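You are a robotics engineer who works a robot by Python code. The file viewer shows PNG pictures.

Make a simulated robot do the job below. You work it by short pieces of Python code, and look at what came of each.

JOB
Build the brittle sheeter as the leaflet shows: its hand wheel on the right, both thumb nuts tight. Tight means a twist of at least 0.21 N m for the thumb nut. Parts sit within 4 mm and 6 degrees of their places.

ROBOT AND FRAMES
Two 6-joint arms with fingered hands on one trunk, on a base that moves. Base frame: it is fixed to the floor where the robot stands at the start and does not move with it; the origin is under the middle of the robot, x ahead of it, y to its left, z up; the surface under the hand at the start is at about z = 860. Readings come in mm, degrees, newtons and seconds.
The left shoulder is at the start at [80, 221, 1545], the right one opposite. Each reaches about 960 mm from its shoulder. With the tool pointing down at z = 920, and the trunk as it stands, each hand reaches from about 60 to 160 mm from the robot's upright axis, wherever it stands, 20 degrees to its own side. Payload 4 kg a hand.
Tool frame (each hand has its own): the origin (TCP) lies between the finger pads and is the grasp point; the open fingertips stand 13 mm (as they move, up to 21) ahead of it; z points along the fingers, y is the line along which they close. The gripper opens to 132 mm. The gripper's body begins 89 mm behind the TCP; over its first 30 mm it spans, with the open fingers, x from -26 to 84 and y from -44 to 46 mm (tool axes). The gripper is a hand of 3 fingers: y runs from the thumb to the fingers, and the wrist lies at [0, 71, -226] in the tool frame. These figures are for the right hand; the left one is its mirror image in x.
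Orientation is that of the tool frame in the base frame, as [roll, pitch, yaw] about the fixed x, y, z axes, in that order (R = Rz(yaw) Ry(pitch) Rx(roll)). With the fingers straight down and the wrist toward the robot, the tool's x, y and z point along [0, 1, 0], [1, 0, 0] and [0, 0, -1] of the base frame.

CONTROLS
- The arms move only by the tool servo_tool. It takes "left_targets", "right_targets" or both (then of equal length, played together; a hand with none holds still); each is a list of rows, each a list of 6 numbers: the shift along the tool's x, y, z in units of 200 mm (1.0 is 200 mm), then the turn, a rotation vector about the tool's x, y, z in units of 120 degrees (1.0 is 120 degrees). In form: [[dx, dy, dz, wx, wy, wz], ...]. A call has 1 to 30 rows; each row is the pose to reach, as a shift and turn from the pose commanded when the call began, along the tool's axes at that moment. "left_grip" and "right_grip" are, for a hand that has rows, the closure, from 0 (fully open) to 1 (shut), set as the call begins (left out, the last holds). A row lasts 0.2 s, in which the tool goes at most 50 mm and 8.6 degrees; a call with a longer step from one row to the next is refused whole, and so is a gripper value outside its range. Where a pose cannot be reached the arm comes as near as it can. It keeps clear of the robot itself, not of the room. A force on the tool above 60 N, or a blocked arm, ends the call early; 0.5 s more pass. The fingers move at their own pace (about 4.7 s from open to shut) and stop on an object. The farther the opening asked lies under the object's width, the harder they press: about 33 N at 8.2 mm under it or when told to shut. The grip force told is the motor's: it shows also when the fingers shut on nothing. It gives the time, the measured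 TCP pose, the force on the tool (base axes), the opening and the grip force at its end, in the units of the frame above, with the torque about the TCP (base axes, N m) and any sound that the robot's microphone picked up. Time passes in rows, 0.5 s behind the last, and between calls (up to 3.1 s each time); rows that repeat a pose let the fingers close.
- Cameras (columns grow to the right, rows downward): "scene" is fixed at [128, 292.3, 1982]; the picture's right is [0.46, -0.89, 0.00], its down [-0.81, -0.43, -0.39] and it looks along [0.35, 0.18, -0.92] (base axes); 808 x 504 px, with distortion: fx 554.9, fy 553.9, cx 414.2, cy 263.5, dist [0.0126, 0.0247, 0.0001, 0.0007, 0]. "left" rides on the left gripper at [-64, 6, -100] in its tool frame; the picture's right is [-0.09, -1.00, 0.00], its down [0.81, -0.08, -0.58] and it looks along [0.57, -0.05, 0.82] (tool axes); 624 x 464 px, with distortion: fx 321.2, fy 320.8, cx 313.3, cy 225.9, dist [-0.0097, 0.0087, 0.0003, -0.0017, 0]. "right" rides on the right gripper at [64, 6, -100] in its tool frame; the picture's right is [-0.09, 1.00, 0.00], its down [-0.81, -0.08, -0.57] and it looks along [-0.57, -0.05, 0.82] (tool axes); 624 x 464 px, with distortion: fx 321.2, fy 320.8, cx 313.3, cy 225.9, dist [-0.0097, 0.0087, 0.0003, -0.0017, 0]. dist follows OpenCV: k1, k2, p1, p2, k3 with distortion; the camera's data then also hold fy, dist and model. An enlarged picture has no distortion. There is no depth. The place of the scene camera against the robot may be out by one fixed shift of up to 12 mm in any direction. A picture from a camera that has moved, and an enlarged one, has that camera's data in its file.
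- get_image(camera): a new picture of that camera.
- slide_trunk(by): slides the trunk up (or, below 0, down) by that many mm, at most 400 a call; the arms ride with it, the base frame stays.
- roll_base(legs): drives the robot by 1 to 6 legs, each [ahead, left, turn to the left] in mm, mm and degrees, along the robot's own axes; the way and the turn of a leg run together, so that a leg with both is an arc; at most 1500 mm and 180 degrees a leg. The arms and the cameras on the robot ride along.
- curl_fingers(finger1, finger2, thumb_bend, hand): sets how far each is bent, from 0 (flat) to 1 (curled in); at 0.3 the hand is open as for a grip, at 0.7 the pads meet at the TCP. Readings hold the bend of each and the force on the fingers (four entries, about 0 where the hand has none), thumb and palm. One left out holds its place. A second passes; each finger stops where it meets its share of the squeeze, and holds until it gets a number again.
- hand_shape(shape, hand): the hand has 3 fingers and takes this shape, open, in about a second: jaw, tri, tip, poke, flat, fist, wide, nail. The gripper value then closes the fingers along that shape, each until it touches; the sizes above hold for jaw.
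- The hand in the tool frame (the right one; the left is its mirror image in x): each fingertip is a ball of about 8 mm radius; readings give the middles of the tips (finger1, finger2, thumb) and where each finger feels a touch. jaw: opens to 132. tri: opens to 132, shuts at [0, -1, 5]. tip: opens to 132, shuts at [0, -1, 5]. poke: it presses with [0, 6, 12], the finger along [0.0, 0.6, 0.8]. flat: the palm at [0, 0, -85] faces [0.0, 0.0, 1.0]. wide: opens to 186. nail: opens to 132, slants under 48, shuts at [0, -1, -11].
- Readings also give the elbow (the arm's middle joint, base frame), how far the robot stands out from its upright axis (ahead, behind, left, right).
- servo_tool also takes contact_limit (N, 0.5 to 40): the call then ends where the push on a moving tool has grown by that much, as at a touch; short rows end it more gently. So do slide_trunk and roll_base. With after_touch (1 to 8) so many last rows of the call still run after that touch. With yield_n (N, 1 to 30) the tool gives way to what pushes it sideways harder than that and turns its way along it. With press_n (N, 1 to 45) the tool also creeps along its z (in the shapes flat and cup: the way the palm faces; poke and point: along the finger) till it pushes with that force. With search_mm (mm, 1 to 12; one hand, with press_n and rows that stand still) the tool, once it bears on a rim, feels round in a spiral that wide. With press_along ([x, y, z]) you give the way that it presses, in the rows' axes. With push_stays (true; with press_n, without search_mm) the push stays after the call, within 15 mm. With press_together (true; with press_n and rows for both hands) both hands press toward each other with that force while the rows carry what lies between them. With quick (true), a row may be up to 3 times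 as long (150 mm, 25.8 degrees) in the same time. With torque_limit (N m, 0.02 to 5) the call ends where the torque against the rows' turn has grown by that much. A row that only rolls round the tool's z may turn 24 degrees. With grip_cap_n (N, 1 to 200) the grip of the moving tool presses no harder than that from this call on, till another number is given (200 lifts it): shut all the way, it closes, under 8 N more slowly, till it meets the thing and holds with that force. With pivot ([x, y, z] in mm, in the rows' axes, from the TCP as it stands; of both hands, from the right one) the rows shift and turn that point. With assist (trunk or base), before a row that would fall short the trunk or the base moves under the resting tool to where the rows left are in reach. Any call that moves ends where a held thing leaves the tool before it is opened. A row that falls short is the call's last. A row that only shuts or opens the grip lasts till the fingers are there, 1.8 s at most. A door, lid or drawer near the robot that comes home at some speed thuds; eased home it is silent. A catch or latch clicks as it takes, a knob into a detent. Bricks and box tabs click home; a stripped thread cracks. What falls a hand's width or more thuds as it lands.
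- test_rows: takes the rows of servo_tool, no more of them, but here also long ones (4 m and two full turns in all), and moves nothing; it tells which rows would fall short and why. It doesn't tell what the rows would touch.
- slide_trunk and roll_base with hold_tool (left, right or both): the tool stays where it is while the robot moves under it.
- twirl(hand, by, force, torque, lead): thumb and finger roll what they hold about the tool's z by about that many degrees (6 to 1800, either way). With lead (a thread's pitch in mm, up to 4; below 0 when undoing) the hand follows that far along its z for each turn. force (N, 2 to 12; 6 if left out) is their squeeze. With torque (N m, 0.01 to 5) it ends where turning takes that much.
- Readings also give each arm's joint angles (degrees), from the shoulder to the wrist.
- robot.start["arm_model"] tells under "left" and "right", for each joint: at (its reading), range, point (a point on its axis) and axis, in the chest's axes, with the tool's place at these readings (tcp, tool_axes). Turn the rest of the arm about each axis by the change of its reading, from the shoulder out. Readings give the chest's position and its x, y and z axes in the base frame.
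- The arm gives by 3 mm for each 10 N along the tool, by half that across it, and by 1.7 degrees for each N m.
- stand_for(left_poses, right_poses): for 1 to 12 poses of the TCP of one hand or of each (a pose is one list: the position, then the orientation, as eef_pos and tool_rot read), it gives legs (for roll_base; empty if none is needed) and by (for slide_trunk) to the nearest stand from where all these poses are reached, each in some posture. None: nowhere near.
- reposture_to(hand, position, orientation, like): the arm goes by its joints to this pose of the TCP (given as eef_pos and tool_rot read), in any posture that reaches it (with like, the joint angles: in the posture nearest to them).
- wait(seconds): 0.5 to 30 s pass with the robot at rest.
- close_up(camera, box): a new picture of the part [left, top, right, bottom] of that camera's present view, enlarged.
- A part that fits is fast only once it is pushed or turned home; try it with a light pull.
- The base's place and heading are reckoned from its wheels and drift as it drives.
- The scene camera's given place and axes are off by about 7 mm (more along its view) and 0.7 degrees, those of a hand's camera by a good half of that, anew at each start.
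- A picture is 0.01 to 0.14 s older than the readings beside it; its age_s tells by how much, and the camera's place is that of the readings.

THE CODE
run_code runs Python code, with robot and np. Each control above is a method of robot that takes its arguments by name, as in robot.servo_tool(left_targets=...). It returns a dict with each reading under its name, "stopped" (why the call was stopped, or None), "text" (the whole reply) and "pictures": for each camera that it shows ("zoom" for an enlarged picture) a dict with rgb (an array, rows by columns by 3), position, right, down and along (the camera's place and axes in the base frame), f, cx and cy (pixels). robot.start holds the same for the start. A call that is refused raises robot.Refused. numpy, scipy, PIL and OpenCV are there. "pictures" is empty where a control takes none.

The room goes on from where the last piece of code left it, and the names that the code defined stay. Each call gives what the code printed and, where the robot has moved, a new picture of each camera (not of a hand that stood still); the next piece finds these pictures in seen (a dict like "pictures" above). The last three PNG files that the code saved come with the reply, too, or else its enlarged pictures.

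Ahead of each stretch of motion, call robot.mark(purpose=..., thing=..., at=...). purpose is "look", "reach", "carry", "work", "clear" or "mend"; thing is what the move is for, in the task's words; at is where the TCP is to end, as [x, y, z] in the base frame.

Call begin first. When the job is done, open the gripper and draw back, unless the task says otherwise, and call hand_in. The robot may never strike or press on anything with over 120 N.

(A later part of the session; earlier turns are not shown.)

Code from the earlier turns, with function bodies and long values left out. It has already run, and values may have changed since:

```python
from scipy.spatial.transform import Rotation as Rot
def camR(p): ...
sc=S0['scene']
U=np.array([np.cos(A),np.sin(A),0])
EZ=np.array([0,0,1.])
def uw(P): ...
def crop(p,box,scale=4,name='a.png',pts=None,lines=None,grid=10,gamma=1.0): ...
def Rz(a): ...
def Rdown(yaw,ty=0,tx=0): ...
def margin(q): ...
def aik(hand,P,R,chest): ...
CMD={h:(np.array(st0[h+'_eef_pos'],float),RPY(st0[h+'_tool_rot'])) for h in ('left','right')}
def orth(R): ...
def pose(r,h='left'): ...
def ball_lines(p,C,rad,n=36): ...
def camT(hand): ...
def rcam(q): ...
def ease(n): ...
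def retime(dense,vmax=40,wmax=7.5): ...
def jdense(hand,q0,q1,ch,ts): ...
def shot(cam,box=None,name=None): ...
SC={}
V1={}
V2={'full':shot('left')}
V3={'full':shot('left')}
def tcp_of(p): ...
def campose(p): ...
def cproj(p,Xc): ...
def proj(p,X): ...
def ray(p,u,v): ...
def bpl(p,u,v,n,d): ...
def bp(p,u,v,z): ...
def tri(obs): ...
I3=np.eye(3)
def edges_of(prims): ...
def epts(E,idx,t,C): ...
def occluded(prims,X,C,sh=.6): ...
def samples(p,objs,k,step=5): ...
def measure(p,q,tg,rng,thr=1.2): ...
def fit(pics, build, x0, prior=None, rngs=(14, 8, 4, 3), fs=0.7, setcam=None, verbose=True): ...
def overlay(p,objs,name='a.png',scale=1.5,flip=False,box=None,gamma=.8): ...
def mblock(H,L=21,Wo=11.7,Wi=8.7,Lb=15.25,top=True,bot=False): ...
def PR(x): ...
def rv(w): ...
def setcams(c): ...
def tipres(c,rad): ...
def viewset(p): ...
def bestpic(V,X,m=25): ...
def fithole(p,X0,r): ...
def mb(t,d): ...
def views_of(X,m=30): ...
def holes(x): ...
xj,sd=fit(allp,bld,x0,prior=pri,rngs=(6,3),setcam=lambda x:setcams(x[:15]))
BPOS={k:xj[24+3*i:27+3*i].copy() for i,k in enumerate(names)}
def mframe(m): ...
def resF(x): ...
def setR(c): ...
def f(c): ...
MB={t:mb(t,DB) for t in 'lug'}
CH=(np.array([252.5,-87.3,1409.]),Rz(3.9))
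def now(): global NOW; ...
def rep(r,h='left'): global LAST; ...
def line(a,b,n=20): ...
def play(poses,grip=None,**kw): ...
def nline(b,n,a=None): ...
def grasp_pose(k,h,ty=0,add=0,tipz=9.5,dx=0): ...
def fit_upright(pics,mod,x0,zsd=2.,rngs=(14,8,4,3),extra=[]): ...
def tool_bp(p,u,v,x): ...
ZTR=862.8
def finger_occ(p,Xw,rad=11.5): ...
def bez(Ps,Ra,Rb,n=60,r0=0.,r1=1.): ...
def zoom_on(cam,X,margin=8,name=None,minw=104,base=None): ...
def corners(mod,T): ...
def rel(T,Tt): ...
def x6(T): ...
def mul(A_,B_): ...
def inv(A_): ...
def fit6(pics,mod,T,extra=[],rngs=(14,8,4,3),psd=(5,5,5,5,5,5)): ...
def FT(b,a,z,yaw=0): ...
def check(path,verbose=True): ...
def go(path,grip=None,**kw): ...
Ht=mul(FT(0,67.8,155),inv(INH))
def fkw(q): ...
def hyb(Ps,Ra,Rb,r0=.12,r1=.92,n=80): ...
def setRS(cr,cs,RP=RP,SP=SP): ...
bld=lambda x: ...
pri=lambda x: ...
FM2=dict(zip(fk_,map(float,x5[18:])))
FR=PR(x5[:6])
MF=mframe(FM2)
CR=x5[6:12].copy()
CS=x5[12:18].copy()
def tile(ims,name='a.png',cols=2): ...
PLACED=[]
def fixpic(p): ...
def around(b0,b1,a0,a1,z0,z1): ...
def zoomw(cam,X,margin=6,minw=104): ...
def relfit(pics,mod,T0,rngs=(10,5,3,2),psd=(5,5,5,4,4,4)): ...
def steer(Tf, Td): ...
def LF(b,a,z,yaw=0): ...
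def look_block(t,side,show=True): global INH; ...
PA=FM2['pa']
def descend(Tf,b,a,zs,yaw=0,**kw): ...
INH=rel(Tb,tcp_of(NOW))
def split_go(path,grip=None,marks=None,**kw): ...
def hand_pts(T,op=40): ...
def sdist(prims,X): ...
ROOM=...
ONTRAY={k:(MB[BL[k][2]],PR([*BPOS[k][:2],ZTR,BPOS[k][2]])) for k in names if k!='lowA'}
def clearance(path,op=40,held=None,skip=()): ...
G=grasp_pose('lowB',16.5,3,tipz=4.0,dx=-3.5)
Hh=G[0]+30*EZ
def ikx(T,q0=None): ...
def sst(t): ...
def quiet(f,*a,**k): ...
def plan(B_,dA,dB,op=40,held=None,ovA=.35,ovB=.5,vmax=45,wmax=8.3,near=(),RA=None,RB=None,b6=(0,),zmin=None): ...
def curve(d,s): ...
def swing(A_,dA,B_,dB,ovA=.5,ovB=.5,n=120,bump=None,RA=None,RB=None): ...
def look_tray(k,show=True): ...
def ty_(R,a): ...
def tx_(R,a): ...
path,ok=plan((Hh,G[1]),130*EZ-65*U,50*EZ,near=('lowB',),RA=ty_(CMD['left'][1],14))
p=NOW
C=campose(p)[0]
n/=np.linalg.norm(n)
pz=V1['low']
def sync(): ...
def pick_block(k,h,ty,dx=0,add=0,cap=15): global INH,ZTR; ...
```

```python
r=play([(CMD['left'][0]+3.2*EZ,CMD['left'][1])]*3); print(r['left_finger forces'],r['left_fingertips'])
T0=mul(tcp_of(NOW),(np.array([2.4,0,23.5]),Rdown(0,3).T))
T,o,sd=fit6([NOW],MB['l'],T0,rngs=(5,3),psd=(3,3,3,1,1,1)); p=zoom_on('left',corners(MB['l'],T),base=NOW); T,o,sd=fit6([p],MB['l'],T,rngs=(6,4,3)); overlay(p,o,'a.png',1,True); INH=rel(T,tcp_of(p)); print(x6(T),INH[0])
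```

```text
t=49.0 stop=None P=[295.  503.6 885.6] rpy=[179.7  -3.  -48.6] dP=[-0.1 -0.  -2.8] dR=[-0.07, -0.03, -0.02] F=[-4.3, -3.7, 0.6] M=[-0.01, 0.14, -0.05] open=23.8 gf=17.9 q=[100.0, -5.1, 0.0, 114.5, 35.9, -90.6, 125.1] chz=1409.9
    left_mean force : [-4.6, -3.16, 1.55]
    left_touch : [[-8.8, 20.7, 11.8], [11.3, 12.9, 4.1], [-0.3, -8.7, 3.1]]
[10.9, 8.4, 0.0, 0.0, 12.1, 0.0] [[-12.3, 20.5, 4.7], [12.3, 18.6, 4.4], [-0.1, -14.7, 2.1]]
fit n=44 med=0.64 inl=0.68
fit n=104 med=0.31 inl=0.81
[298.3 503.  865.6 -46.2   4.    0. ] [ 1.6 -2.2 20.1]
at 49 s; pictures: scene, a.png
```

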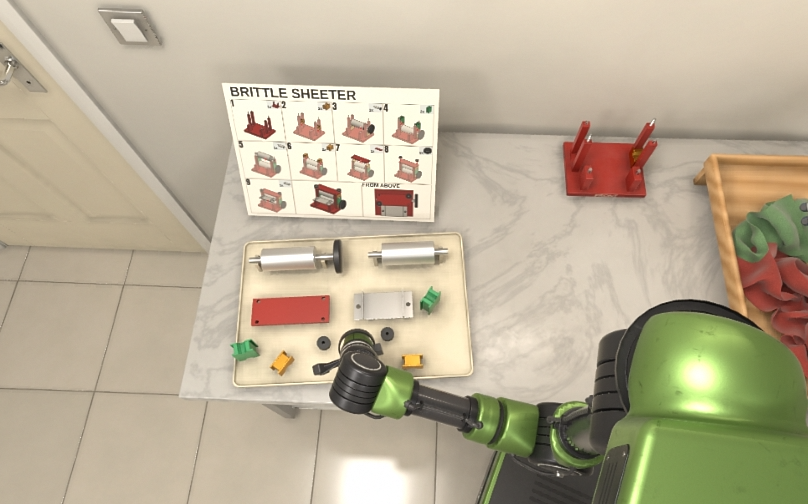

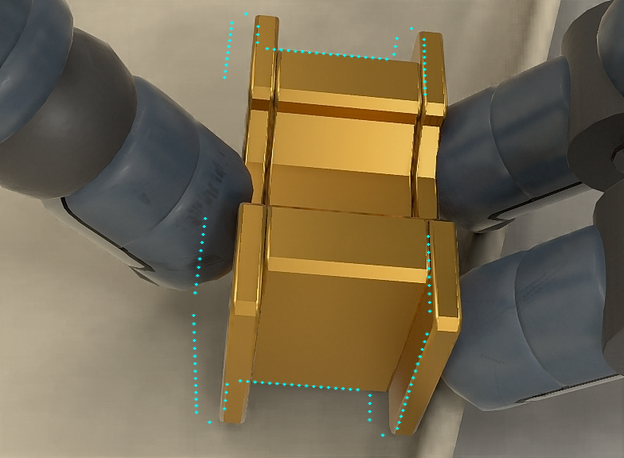

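```python
robot.mark(purpose='carry',thing='second lower bearing block',at=FT(0,-PA,50)[0].tolist())
r=play([(CMD['left'][0]+z*EZ,CMD['left'][1]) for z in (3,7,10)]); print(r['left_finger forces'],r['left_fingertips'])
def fit_held(mod,T0,tries=((0,0,0),(6,0,0),(-6,0,0),(12,0,0),(-12,0,0),(0,6,0),(0,-6,0)),c=15):
    p=zoom_on('left',corners(mod,T0),margin=14,base=NOW); best=None
    for w in tries:
        Q=rv(np.array(w,float)); T=mul(T0,(c*EZ-Q@(c*EZ),Q))
        T,o,sd=quiet(fit6,[p],mod,T,rngs=(12,6,3),psd=(3,3,3,6,6,6))
        idx,t,q,tg=samples(p,o,0); qm,n,w_=measure(p,q,tg,3); s=np.sum(w_*(np.linalg.norm(qm-q,axis=1)<1.3))/len(q)
        if best is None or s>best[0]: best=(s,T,o)
        if s>.8: break
    overlay(p,best[2],'a.png',.8,True); print('score',round(best[0],2),x6(best[1])); return rel(best[1],tcp_of(p))
INH=fit_held(MB['l'],mul(tcp_of(NOW),(np.array([2.4,1,23]),Rdown(0,3).T))); print(INH[0])
```

```text
t=50.4 stop=None P=[296.3 505.5 894.1] rpy=[180.   -3.1 -48.6] dP=[ 1.2  1.8 -4.3] dR=[0.04, -0.29, 0.05] F=[0.5, 0.7, -1.1] M=[0.01, 0.01, 0.02] open=22.1 gf=17.2 q=[100.1, -4.7, 0.0, 115.6, 36.3, -91.8, 126.0] chz=1410.5
    left_touch : [[-12.0, 13.3, 4.7], [11.0, 12.0, 4.3], [0.0, -11.1, 2.6]]
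[7.5, 7.5, 0.1, 0.1, 14.9, 0.1] [[-11.8, 17.5, 5.0], [11.4, 16.8, 4.4], [-0.3, -16.8, 2.5]]
score 0.8 [298.9 504.2 873.2 -45.5   3.5   1.9]
[ 1.6 -1.2 21. ]
at 50 s; pictures: scene, left, a.png
```

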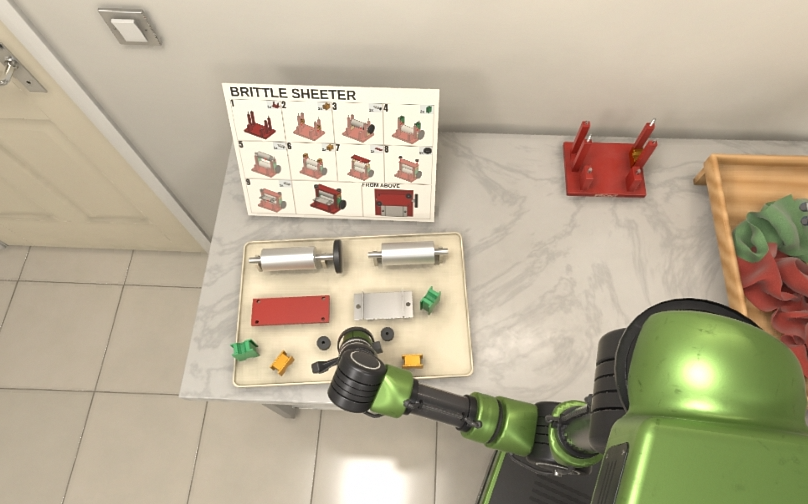

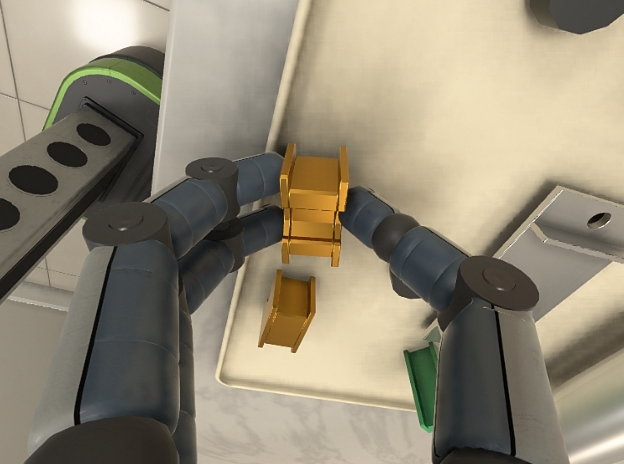

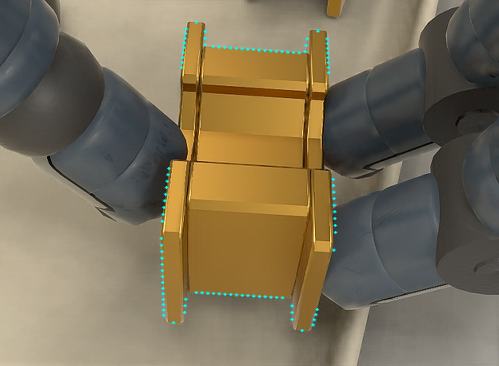

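```python
del ONTRAY['lowB']; sync()
Ht=(FT(2,-PA,174)[0],FR[1]@Rdown(180,3))
path,ok=plan(Ht,60*EZ,12*EZ,op=23,held=MB['l'],near=('upA',))
if ok:
    r=split_go(path); INH=fit_held(MB['l'],mul(tcp_of(NOW),INH))
    F1,o,sd=fit6([NOW],MF,FR,extra=[(dict(MB['l'],passive=1),mul(tcp_of(NOW),INH))],rngs=(10,6,4,2),psd=(4,4,4,.3,.3,1)); print(x6(F1)-x6(FR))
    overlay(NOW,o,'b.png',1.3,True)
```

```text
Traceback (most recent call last):
  File "code60", line 2, in <module>
    del ONTRAY['lowB']; sync()
        ~~~~~~^^^^^^^^
KeyError: 'lowB'
at 50 s; pictures: none, as the robot has not moved
```

```python
sync()
Ht=(FT(2,-PA,174)[0],FR[1]@Rdown(180,3))
path,ok=plan(Ht,60*EZ,12*EZ,op=23,held=MB['l'],near=('upA',))
if ok:
    r=split_go(path); INH=fit_held(MB['l'],mul(tcp_of(NOW),INH))
    F1,o,sd=fit6([NOW],MF,FR,extra=[(dict(MB['l'],passive=1),mul(tcp_of(NOW),INH))],rngs=(10,6,4,2),psd=(4,4,4,.3,.3,1)); print(x6(F1)-x6(FR))
    overlay(NOW,o,'b.png',1.3,True)
```

```text
bump (28, 8, 0) pen 339 {'table': (12.1, 0), 'frame': (10.1, 20), 'wall': (10.7, 20)} [[482, 333, 905], [572, 243, 1004], [743, 141, 1009], [925, 16, 1006], [986, -109, 1033]]
21 rows; margin 7.5 at 6 [  74.1   -7.5    0.   139.5   38.2 -101.5  124.2] | every row is in reach
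at 50 s; pictures: scene
```

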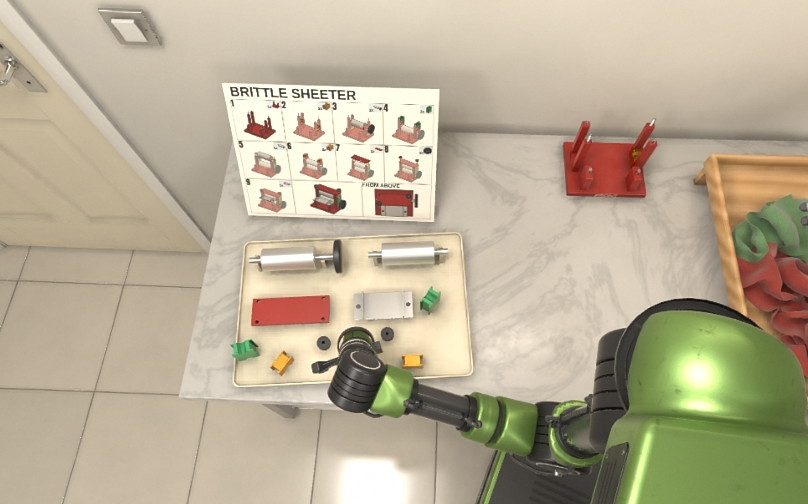

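```python
s0=fixpic(dict(sc,cam='scene'))
for a_,b_ in [((160,46),(393,397)),((117,42),(429,397)),((98,10),(433,439)),((142,13),(397,439))]:
    X,res=tri([(s0,*a_),(V1['full'],*b_)]); print(uw(X),res,rel((X,I3),FR)[0])
print([rel((bp(s0,*q,860),I3),FR)[0] for q in [(440,131),(800,139)]],[rel((bp(s0,*q,0),I3),FR)[0] for q in [(5,246),(178,251)]])
```

```text
[1087.8  776.5 1095.7] [1.2 1.2] [ 96.9 953.1 238.6]
[1100.2  870.  1090.2] [0.7 0.7] [ 108.7 1046.8  233.3]
[1094.4  861.1 1175.9] [0.2 0.2] [ 102.4 1037.7  318.9]
[1087.4  775.  1178.9] [0.2 0.2] [ 96.1 951.6 321.8]
[array([ 83.7, 377.2,   1.9]), array([  84.8, -460.2,    0.5])] [array([ 114.6, 2041. , -855.3]), array([ 118.7, 1371.3, -856.3])]
at 50 s; pictures: none, as the robot has not moved
```

```python
Ht=(FT(0,-PA,174)[0],FR[1]@Rdown(180,3))
path,ok=plan(Ht,60*EZ,15*EZ-15*U,op=23,held=MB['l'],near=('upA','wall'))
if ok:
    r=split_go(path); INH=fit_held(MB['l'],mul(tcp_of(NOW),INH))
    F1,o,sd=fit6([NOW],MF,FR,extra=[(dict(MB['l'],passive=1),mul(tcp_of(NOW),INH))],rngs=(10,6,4,2),psd=(4,4,4,.3,.3,1)); print(x6(F1)-x6(FR))
    overlay(NOW,o,'b.png',1.3,True)
```

```text
bump (28, 8, 0) pen 0 {'table': (12.1, 0), 'frame': (10.0, 20), 'wall': (12.7, 20)} [[482, 333, 904], [568, 237, 1009], [727, 129, 1017], [908, 5, 1013], [984, -109, 1033]]
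21 rows; margin 5.0 at 7 [  68.2   -7.8    0.   142.    38.8 -102.8  123.2] | every row is in reach
t=55.5 stop=None P=[ 937.4  314.7 1031.6] rpy=[ 179.7   -3.6 -155.3] dP=[-0.3 -2.8 -1.5] dR=[0.29, 0.34, 0.05] F=[-0.6, 0.0, -2.6] M=[0.03, -0.01, -0.04] open=22.0 gf=18.2 q=[18.4, 49.8, 0.0, 57.0, 41.3, -103.9, 104.9] chz=1410.4
    left_touch : [[-12.0, 13.0, 4.4], [10.9, 11.1, 4.3], [0.0, -10.9, 2.9]]
score 0.85 [ 935.1  312.6 1010.8 -152.5    2.     1. ]
fit n=338 med=0.32 inl=0.93
[ 0.3 -2.   1.   0.2  0.2 -0.4]
at 56 s; pictures: scene, left, a.png, b.png
```

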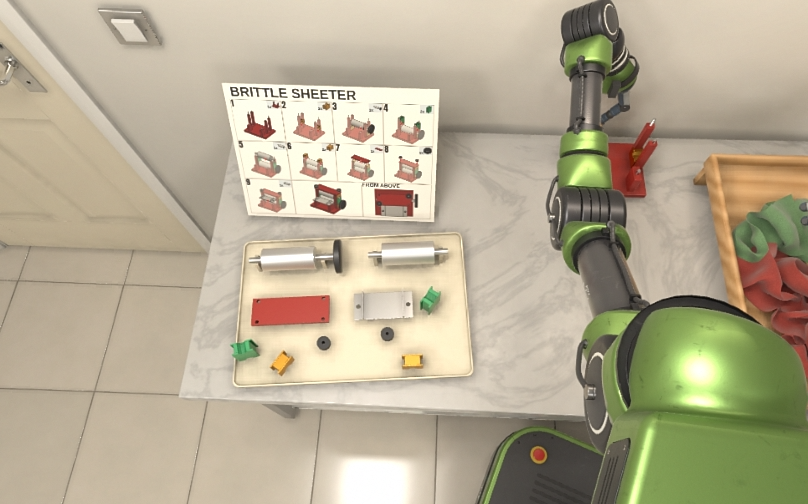

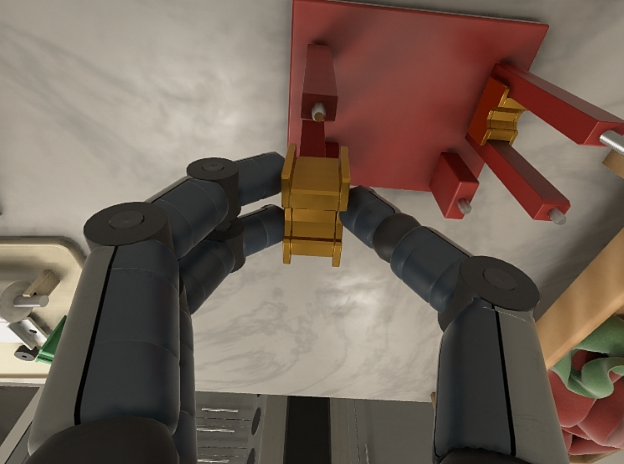

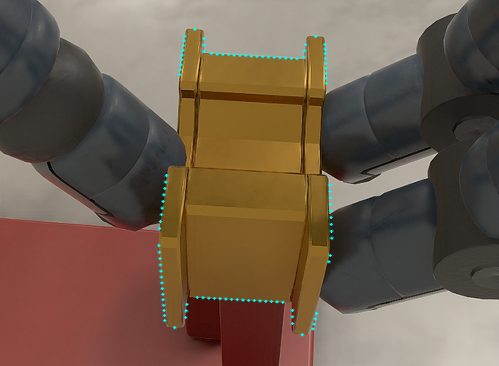

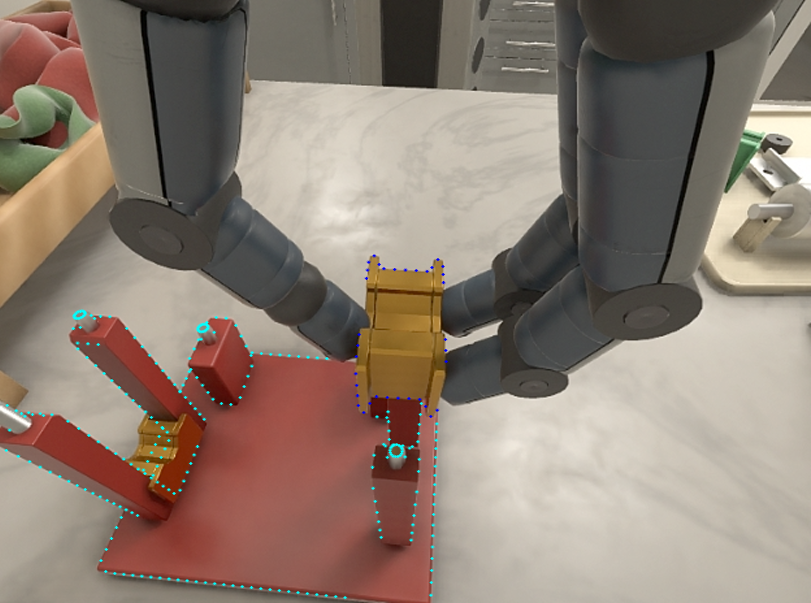

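```python
LOFF=(np.zeros(3),I3)
def fixpic(p):
    if p['cam']=='right': p['_b']=(p['position']+CR[:3],rv(CR[3:])@camR(p))
    elif p['cam']=='scene': p['_b']=(p['position']+CS[:3],rv(CS[3:])@camR(p))
    else: p.pop('fix',None); p['_n']=campose(p); p['_b']=mul(LOFF,p['_n'])
    p['fix']=p['_b']; return p
def prealign(mod=None):
    global LOFF
    ex=[(dict(m,passive=1),mul(FR,T)) for m,T in PLACED]+([(dict(mod,passive=1),mul(tcp_of(NOW),INH))] if mod else [])
    F1,o,sd=quiet(fit6,[NOW],MF,FR,extra=ex,rngs=(8,5,3,2),psd=(3,3,3,.2,.2,.5)); LOFF=mul(FR,inv(F1)); print('prealign',x6(F1)-x6(FR))
def look_block(t,side,scene=False,**kw):
    global INH
    prealign(MB[t]); T0=mul(LOFF,mul(tcp_of(NOW),INH)); a=side*PA
    pics=[zoomw('left',corners(MB[t],T0),12),zoomw('left',around(-30,30,a-14,a+14,105,135)),fixpic(dict(NOW)),
          zoomw('right',np.vstack([corners(MB[t],T0),around(-30,30,a-9,a+9,100,146)])),zoomw('right',around(-85,55,-88,88,0,140),2)]
    if scene: pics.append(zoomw('scene',np.vstack([corners(MB[t],T0),around(-85,55,-88,88,0,100)]),2))
    Tf,ob=relfit(pics,MB[t],T0,**kw); q=pics[0]; INH=rel(mul(q['_n'],rel(ob[1][1],q['fix'])),tcp_of(q))
    tile([overlay(pics[0],ob[:2],None,.9,True),overlay(pics[3],ob[:2],None,.9,True)])
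    return Tf
Tf=look_block('l',-1)
```

```text
prealign [ 0.2 -2.   1.   0.2  0.2 -0.3]
fit n=1847 med=0.30 inl=0.93
cam offs [0.03, 0.21, 0.24, -0.16, 0.19, -0.01] [2.4, -0.2, 1.1] [0.0, 0.0, 0.0, 0.0, 0.0, 0.0]
part in frame (b,-a,z,yaw,roll,pitch) [-2.84, 66.72, 149.81, -177.51, 1.98, -0.48] sd [0.08, 0.09, 0.1, 0.19, 0.26, 0.11]
at 56 s; pictures: a.png
```

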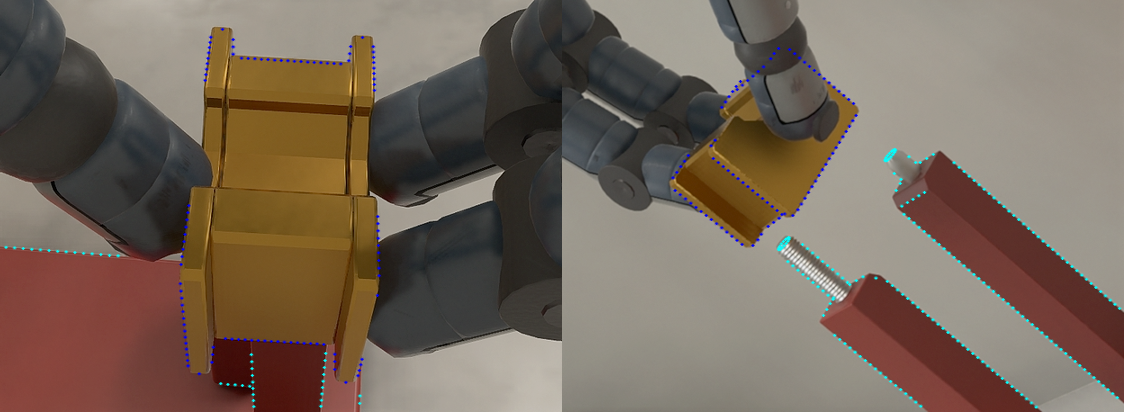

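```python
def approach(Tf,Td,vmax=8):
    g=steer(Tf,Td); a=CMD['left']; h=a[0][2]-g[0][2]
    return go(retime(bez([a[0],g[0]+.85*h*EZ,g[0]+.55*h*EZ,g[0]],a[1],g[1],r1=.5),vmax=vmax)+[g])
r=approach(Tf,LF(0,-PA,126,180)); Tf=look_block('l',-1)
print(check([steer(Tf,LF(0,-PA,z,180)) for z in (100,60,30)]))
```

```text
7 rows; margin 11.8 at 1 [  18.1   52.1    0.    52.2   39.8 -103.2  101.5] | every row is in reach
t=57.1 stop=None P=[ 939.4  315.8 1008.2] rpy=[ 178.1   -3.  -157.8] dP=[-0.7 -2.7 -1.2] dR=[-0.03, 0.07, 0.05] F=[-0.2, 0.6, -0.9] M=[0.02, -0.04, 0.0] open=22.0 gf=18.5 q=[17.6, 49.7, 0.0, 53.7, 39.2, -102.3, 100.6] chz=1410.4
    left_touch : [[-11.4, 11.8, 3.6], [11.2, 10.6, 3.4], [-0.8, -10.8, 2.7]]
prealign [-0.1 -0.5  0.2  0.1  0.1 -0.3]
fit n=1802 med=0.30 inl=0.91
cam offs [0.04, 0.18, 0.01, -0.11, 0.09, -0.01] [2.3, -0.2, 1.2] [0.0, 0.0, 0.0, 0.0, 0.0, 0.0]
part in frame (b,-a,z,yaw,roll,pitch) [-1.08, 65.94, 127.34, 179.98, 0.34, 0.09] sd [0.08, 0.08, 0.09, 0.18, 0.25, 0.11]
3 rows; margin 3.6 at 2 [ 18.   54.4   0.   28.6  37.9 -86.7  87.9] | every row is in reach
True
at 57 s; pictures: scene, left, a.png
```

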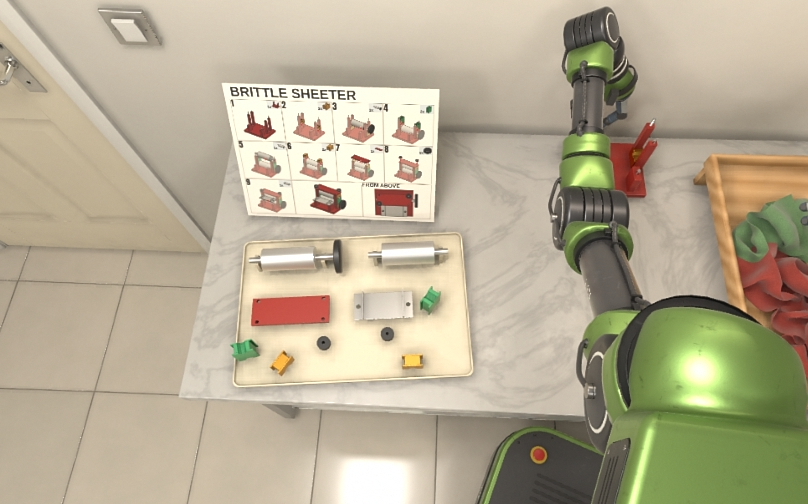

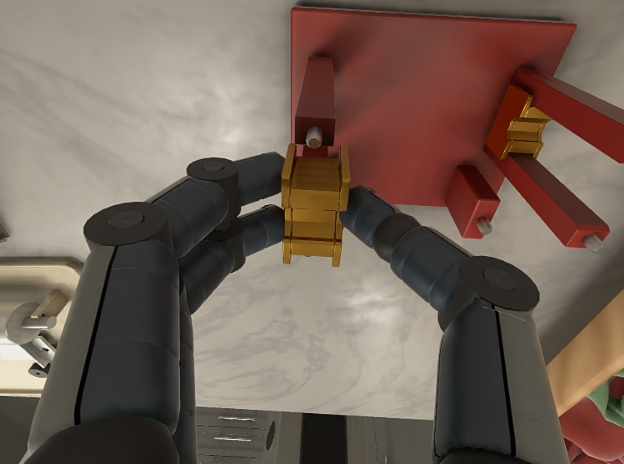

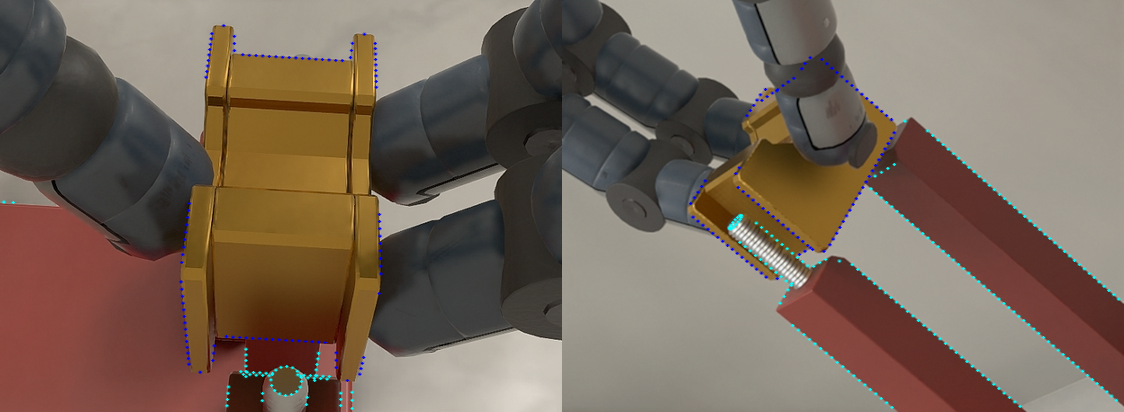

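```python
def trim(Tf,t,side,yaw,z=125.3,tol=.5,**kw):
    for i in range(3):
        if abs(Tf[0][1]+side*PA)<tol and abs(Tf[0][0])<1.2: return Tf,True
        descend(Tf,0,side*PA,[z,z],yaw); Tf=look_block(t,side,**kw)
    return Tf,abs(Tf[0][1]+side*PA)<tol+.1
Tf,ok=trim(Tf,'l',-1,180)
```

```text
t=57.6 stop=None P=[ 940.2  316.4 1007.4] rpy=[ 177.6   -3.1 -158.2] dP=[-0.3 -3.9  0. ] dR=[0.13, 0.1, -0.41] F=[-0.3, 0.1, -1.8] M=[0.03, 0.0, 0.01] open=22.0 gf=18.2 q=[17.6, 50.3, 0.0, 52.4, 38.7, -102.1, 99.8] chz=1410.4
    left_touch : [[-11.5, 12.5, 3.4], [10.8, 11.2, 3.7], [0.4, -11.0, 2.9]]
prealign [-0.2 -1.7  1.2  0.2  0.1 -0.3]
fit n=1806 med=0.31 inl=0.92
cam offs [0.03, 0.17, 0.09, -0.09, 0.06, -0.01] [-1.0, -1.0, -1.4] [0.0, 0.0, 0.0, 0.0, 0.0, 0.0]
part in frame (b,-a,z,yaw,roll,pitch) [0.57, 67.39, 125.54, 179.47, -0.14, -0.01] sd [0.08, 0.08, 0.1, 0.19, 0.27, 0.1]
at 58 s; pictures: scene, a.png
```

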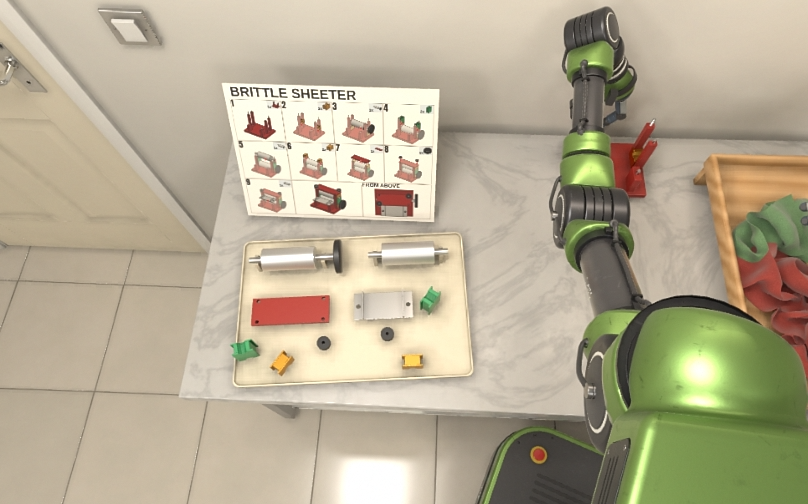

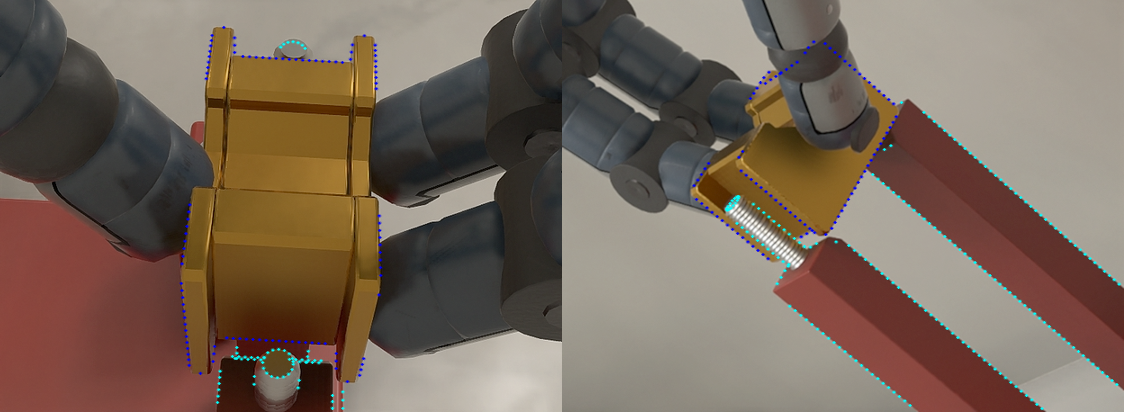

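```python
def straight(Tf,zs,**kw):
    a=CMD['left']; return play([(a[0]+(z-Tf[0][2])*EZ,a[1]) for z in zs],**kw)
r=straight(Tf,[124,122.5,119]+list(np.linspace(114,44,15))+[41,38,35,33],contact_limit=4)
Tb=rel(mul(tcp_of(NOW),INH),FR); print(x6(Tb),r['left_finger forces'])
p=zoomw('right',around(-85,55,-110,88,0,190)); overlay(p,[(MB['l'],mul(FR,Tb))],'a.png',1,True);
```

```text
t=63.2 stop=None P=[940.  317.  913.3] rpy=[ 177.6   -3.2 -158.2] dP=[-0.5 -3.3 -1.5] dR=[0.13, 0.15, -0.46] F=[0.5, -0.6, -2.4] M=[0.01, -0.02, 0.02] open=23.0 gf=17.8 q=[17.7, 51.0, 0.0, 35.4, 37.7, -89.3, 89.7] chz=1410.4
    left_touch : [[-12.2, 12.0, 4.3], [10.8, 11.9, 3.4], [0.3, -11.9, 3.1]]
[ -0.7  66.2  32.8 179.6  -0.4   0.3] [7.1, 7.6, 0.0, 0.0, 15.1, 0.0]
at 63 s; pictures: scene, left, a.png
```

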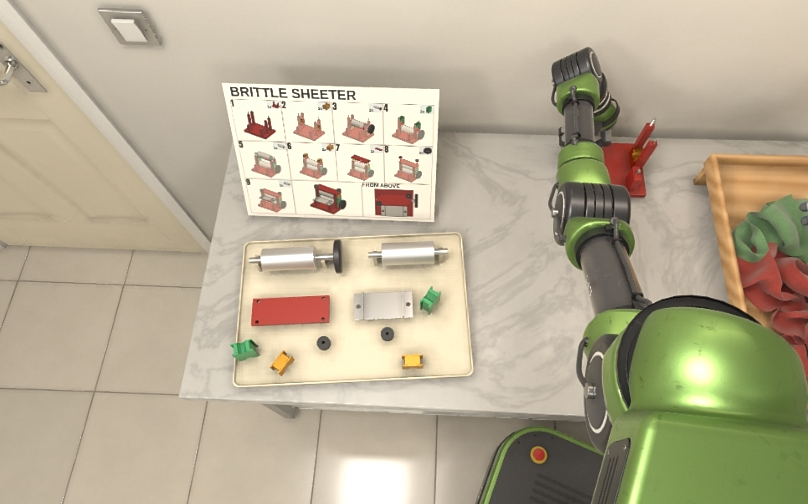

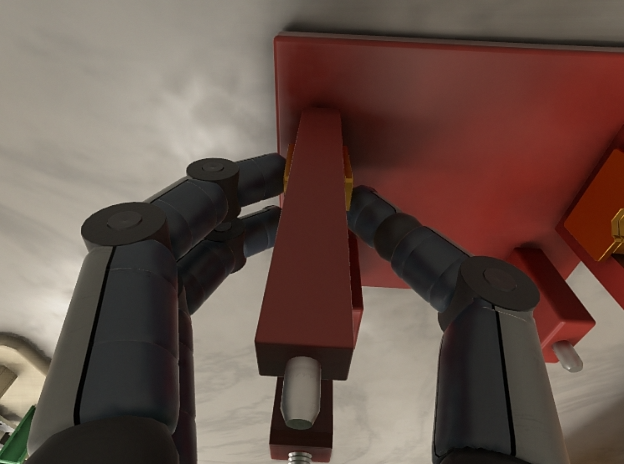

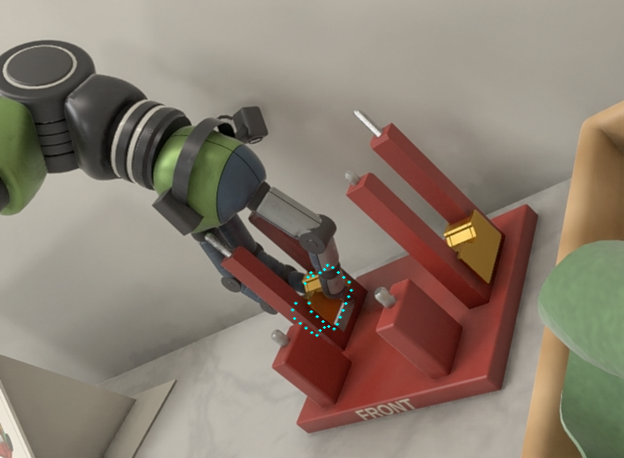

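```python
robot.mark(purpose='clear',thing='second lower bearing block',at=(CMD['left'][0]+130*EZ).tolist())
r=play([CMD['left']]*2,grip=0.715)
PLACED.append((MB['l'],LF(0,-PA,FM2['hs'])))
def mroll(d,wheel):
    hl,R,rs,e,w0,w1,Rw=d
    pr=[('cyl',1,[0,0,0],-hl,hl,R),('cyl',1,[0,0,0],hl,e,rs),('cyl',1,[0,0,0],-(w0 if wheel else e),-hl,rs),('circ',1,[0,e,0],rs)]
    pr+=[('circ',1,[0,s*(hl-.3),0],R-.3) for s in (1,-1)]
    if wheel: pr+=[('cyl',1,[0,0,0],-w1,-w0,Rw),('circ',1,[0,-w0-.8,0],Rw-.6),('circ',1,[0,-w1+.8,0],Rw-.6)]
    else: pr+=[('circ',1,[0,-e,0],rs)]
    return dict(prims=pr)
setcams(xj[:15]); a_=SC['all']
c1=bp(a_,213,100,906); c2=bp(a_,568,85,906)
x0=np.r_[c1,29.2,c2,29.6,54,26,7.4,83,92,104,38.5]
bld=lambda x:[(mroll(x[8:],True),PR(x[:4])),(mroll(x[8:],False),PR(x[4:8]))]
x,sd=fit([SC['wrol'],SC['rol'],V2['full'],V1['full']],bld,x0,prior=lambda x:(x-x0)/6,rngs=(8,5,3))
pics=[SC['wrol'],SC['rol'],V2['feed'],V2['top'],V1['wrol'],V1['rol'],V3['rol'],V3['wrol']]
x,sd=fit(pics,bld,x,prior=lambda x:(x-x0)/6,rngs=(8,5,3)); print(np.round(x,2).tolist()); xr=x
ob=bld(x); tile([overlay(SC['wrol'],ob,None,.77),overlay(SC['rol'],ob,None,.77),overlay(V1['wrol'],ob,None,1,True),overlay(V3['rol'],ob,None,1,True)])
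```

```text
t=64.6 stop=None P=[939.7 317.1 913.5] rpy=[ 177.6   -3.2 -158.2] dP=[-0.8 -3.2 -1.3] dR=[0.14, 0.21, -0.48] F=[-0.2, 0.2, -0.2] M=[-0.04, -0.01, -0.02] open=38.2 gf=0.0 q=[17.7, 51.2, 0.0, 35.1, 37.7, -89.3, 89.6] chz=1410.4
    left_mean force : [0.23, 0.36, -0.77]
fit n=914 med=0.28 inl=0.86
fit n=1692 med=0.43 inl=0.79
[420.6, 760.69, 900.32, 29.63, 543.41, 544.46, 900.37, 29.61, 54.83, 23.9, 6.65, 83.67, 87.17, 98.03, 37.01]
at 65 s; pictures: scene, left, a.png
```

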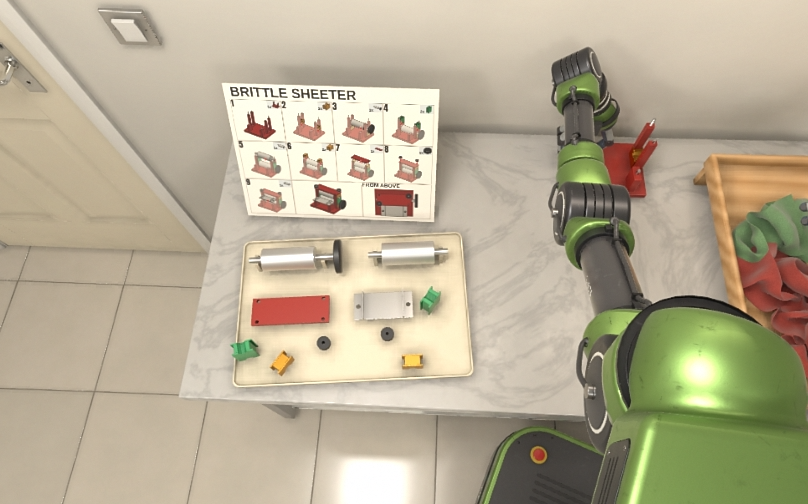

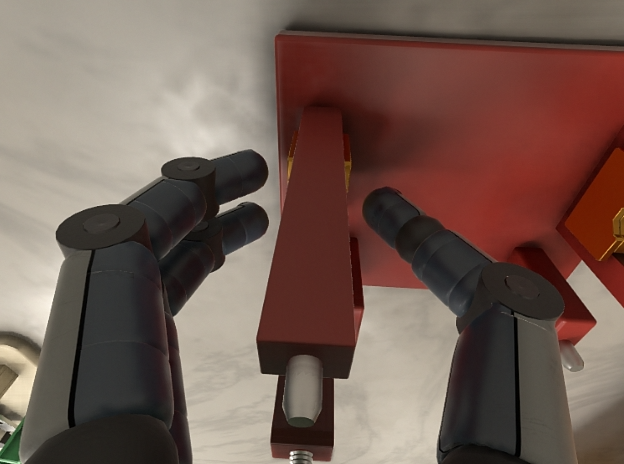

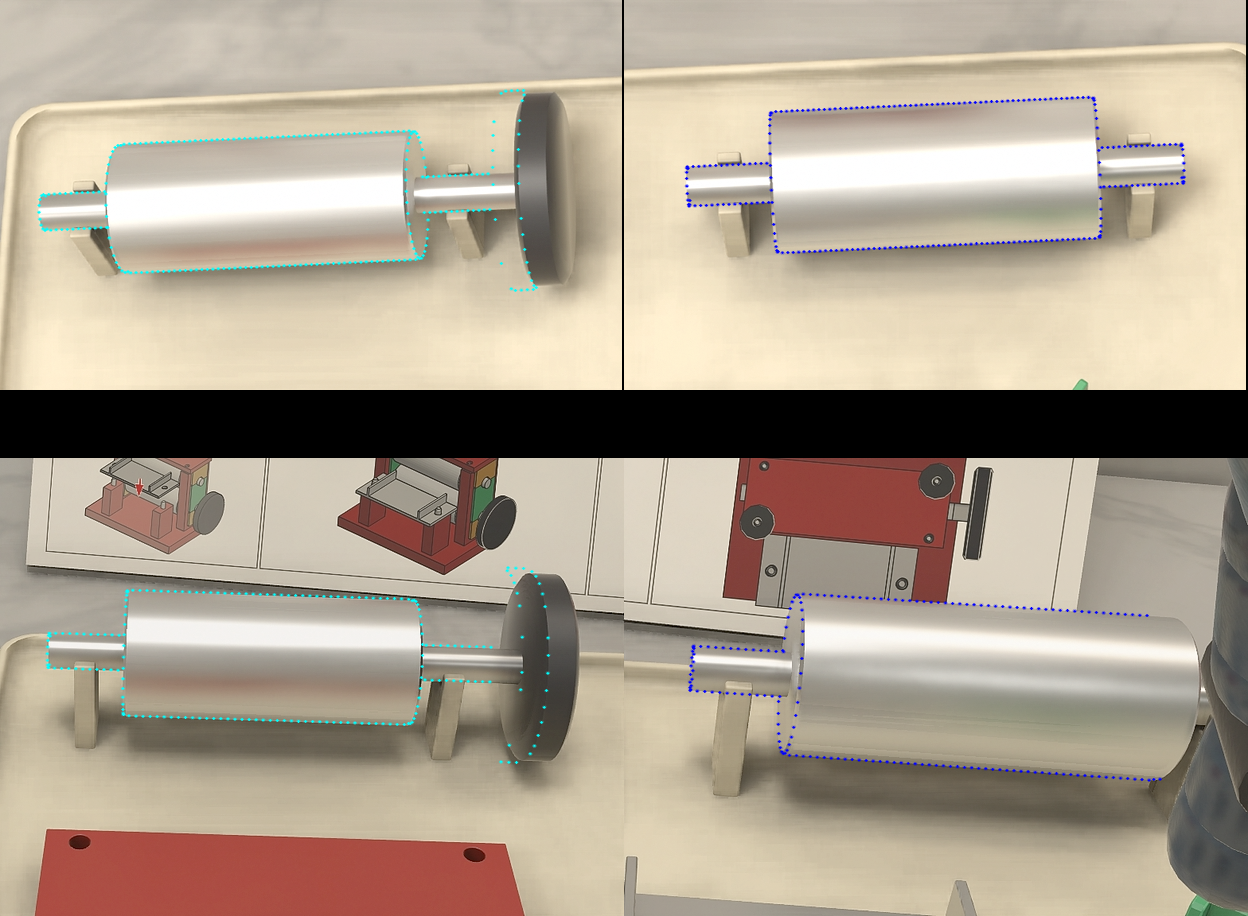

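```python
x0=xr.copy(); x0[12:]=[95,108.5,35]
xr,sd=fit(pics,bld,x0,prior=lambda x:(x-x0)/3,rngs=(6,3)); print(np.round(xr,2).tolist())
DR=xr[8:].copy(); MW=mroll(DR,True); MRo=mroll(DR,False)
for m in (MW,MRo): m['E']=edges_of(m['prims'])
del ONTRAY['rollers']; ONTRAY['wrol']=(MW,PR(xr[:4])); ONTRAY['rol']=(MRo,PR(xr[4:8]))
def roll_grasp(T,tx,off=0,yaw=90,zc=1.5):
    R=T[1]@Rdown(yaw,0,tx); return T[0]+T[1]@[0,-off,0]-R@[0,-.3,zc],R
for z in (47,75,100,130,160,175):
    print(z,[(tx,round(float(margin(aik('left',*roll_grasp(FT(0,0,z),tx,16),CH))),1)) for tx in (-20,-25,-30,-35,-40,-45,-50)])
print([(tx,aik('left',*roll_grasp((ONTRAY['wrol'][1][0]+dz*EZ,ONTRAY['wrol'][1][1]),tx,16),CH)) for tx in (-20,-25) for dz in (0,50)])
G=roll_grasp(ONTRAY['wrol'][1],-23,16); Hh=(G[0]-G[1]@[0,0,42],G[1])
path,ok=plan(Hh,125*EZ-40*U,25*EZ,near=('wrol','wall'),op=70,RB=tx_(G[1],-5))
```

```text
fit n=1774 med=0.43 inl=0.79
[420.58, 760.67, 900.36, 29.62, 543.4, 544.47, 900.37, 29.61, 54.84, 23.9, 6.65, 83.67, 96.18, 108.49, 35.66]
47 [(-20, 9.1), (-25, 8.8), (-30, 10.2), (-35, 12.7), (-40, 16.0), (-45, 20.0), (-50, 24.5)]
75 [(-20, 3.5), (-25, 3.9), (-30, 5.6), (-35, 8.3), (-40, 11.6), (-45, 15.6), (-50, 20.1)]
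100 [(-20, -0.8), (-25, -0.1), (-30, 1.8), (-35, 4.5), (-40, 7.9), (-45, 11.9), (-50, 16.3)]
130 [(-20, -5.5), (-25, -4.4), (-30, -2.4), (-35, 0.3), (-40, 3.6), (-45, 7.5), (-50, 12.0)]
160 [(-20, -9.7), (-25, -8.5), (-30, -6.4), (-35, -3.7), (-40, -0.5), (-45, 3.4), (-50, 7.7)]
175 [(-20, -11.6), (-25, -10.4), (-30, -8.3), (-35, -5.7), (-40, -2.4), (-45, 1.4), (-50, 5.6)]
[(-20, array([  76.2,   40.2,    0. ,   54.9,  -16.1, -107.6,  -53.7])), (-20, array([  76.2,   40.8,    0. ,   62.3,  -17. , -115.2,  -56.2])), (-25, array([  77.8,   37.5,    0. ,   59.5,  -12.3, -106. ,  -54.5])), (-25, array([  77.8,   38.2,    0. ,   66.5,  -12.9, -113.6,  -56.3]))]
bump (28, 8, 0) pen 1306 {'wall': (9.6, 0), 'frame': (13.1, 5), 'placed1': (21.4, 0), 'leaflet': (-11.0, 10), 'wrol': (12.1, 17)} [[988, -107, 925], [947, -28, 1022], [868, 168, 1039], [786, 365, 1010], [687, 494, 949]]
22 rows; margin -0.2 at 19 [  79.5   35.     0.    74.   -10.6 -115.2  -57.3] | every row is in reach
at 65 s; pictures: scene
```

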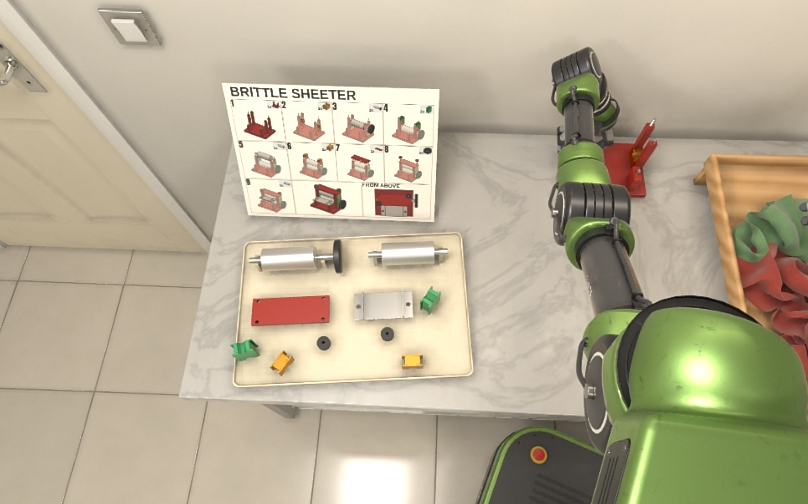

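```python
X,res=tri([(s0,440,90),(V2['full'],175,378)]); X2,res2=tri([(s0,435,222),(V2['full'],201,189)]); print(uw(X),res,uw(X2),res2)
t_,b_=uw(X),uw(X2)
ROOM['leaflet']=(dict(prims=[('box',[b_[0]+(t_[0]-b_[0])*i/8-3,b_[1]-8,860],[1060,660,860+(t_[2]-860)*(i+1)/8]) for i in range(8)]),(np.zeros(3),Rz(25)))
path,ok=plan(Hh,125*EZ-60*U,25*EZ-40*U,near=('wrol','wall'),op=70,RB=tx_(G[1],-17))
if ok:
    robot.mark(purpose='reach',thing='roller with the hand wheel',at=G[0].tolist())
    r=split_go(path,grip=0.49)
    m,T=ONTRAY['wrol']; x,o=fit_upright([NOW],m,np.r_[T[0],29.6],rngs=(8,5,3)); print(x); overlay(NOW,o,'a.png',1.3,True)
```

```text
[ 973.5  208.2 1119.8] [1.3 1.3] [823.9 207.6 860.4] [0.5 0.5]
bump (28, 8, 0) pen 176 {'wall': (9.6, 0), 'frame': (15.8, 0), 'placed1': (21.4, 0), 'wrol': (19.8, 18)} [[988, -107, 925], [926, -36, 1025], [845, 152, 1049], [757, 340, 1035], [670, 494, 960]]
24 rows; margin 1.2 at 23 [  78.4   37.1    0.    66.8  -14.7 -113.8  -57.5] | every row is in reach
at 65 s; pictures: scene
```

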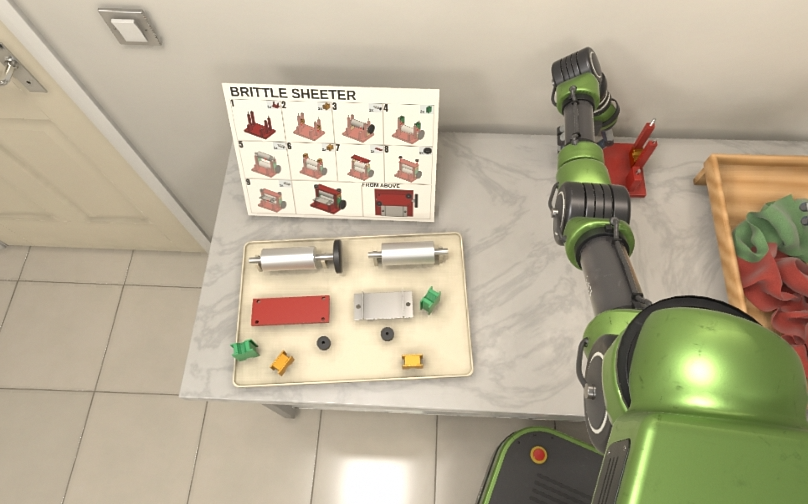

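```python
Hh=roll_grasp(ONTRAY['wrol'][1],-32,16,zc=36)
path,ok=plan(Hh,125*EZ-60*U,30*EZ-40*U,near=('wrol','wall'),op=70,RB=tx_(G[1],-19))
if ok:
    robot.mark(purpose='reach',thing='roller with the hand wheel',at=G[0].tolist())
    r=split_go(path,grip=0.49)
    m,T=ONTRAY['wrol']; x,o=fit_upright([NOW],m,np.r_[T[0],29.6],rngs=(8,5,3)); print(x); overlay(NOW,o,'a.png',1.3,True)
```

```text
bump (28, 8, 0) pen 0 {'wall': (9.6, 0), 'frame': (15.8, 0), 'placed1': (21.4, 0), 'wrol': (17.0, 18)} [[988, -107, 925], [927, -43, 1025], [852, 140, 1044], [764, 318, 1042], [658, 486, 965]]
24 rows; margin 3.0 at 5 [  23.1   34.     0.    85.6   38.4 -112.    96.1] | every row is in reach
t=70.8 stop=None P=[412.8 736.4 931.5] rpy=[148.   -0.1 119.3] dP=[ 0.7 -1.   0.5] dR=[0.05, 0.02, -0.28] F=[-0.4, 0.6, 0.5] M=[0.01, -0.04, -0.01] open=66.3 gf=0.1 q=[81.7, 31.8, 0.0, 73.1, -6.9, -109.1, -58.4] chz=1409.9
fit n=165 med=0.20 inl=0.93
[420.9 763.2 900.3  29.6]
at 71 s; pictures: scene, left, a.png
```

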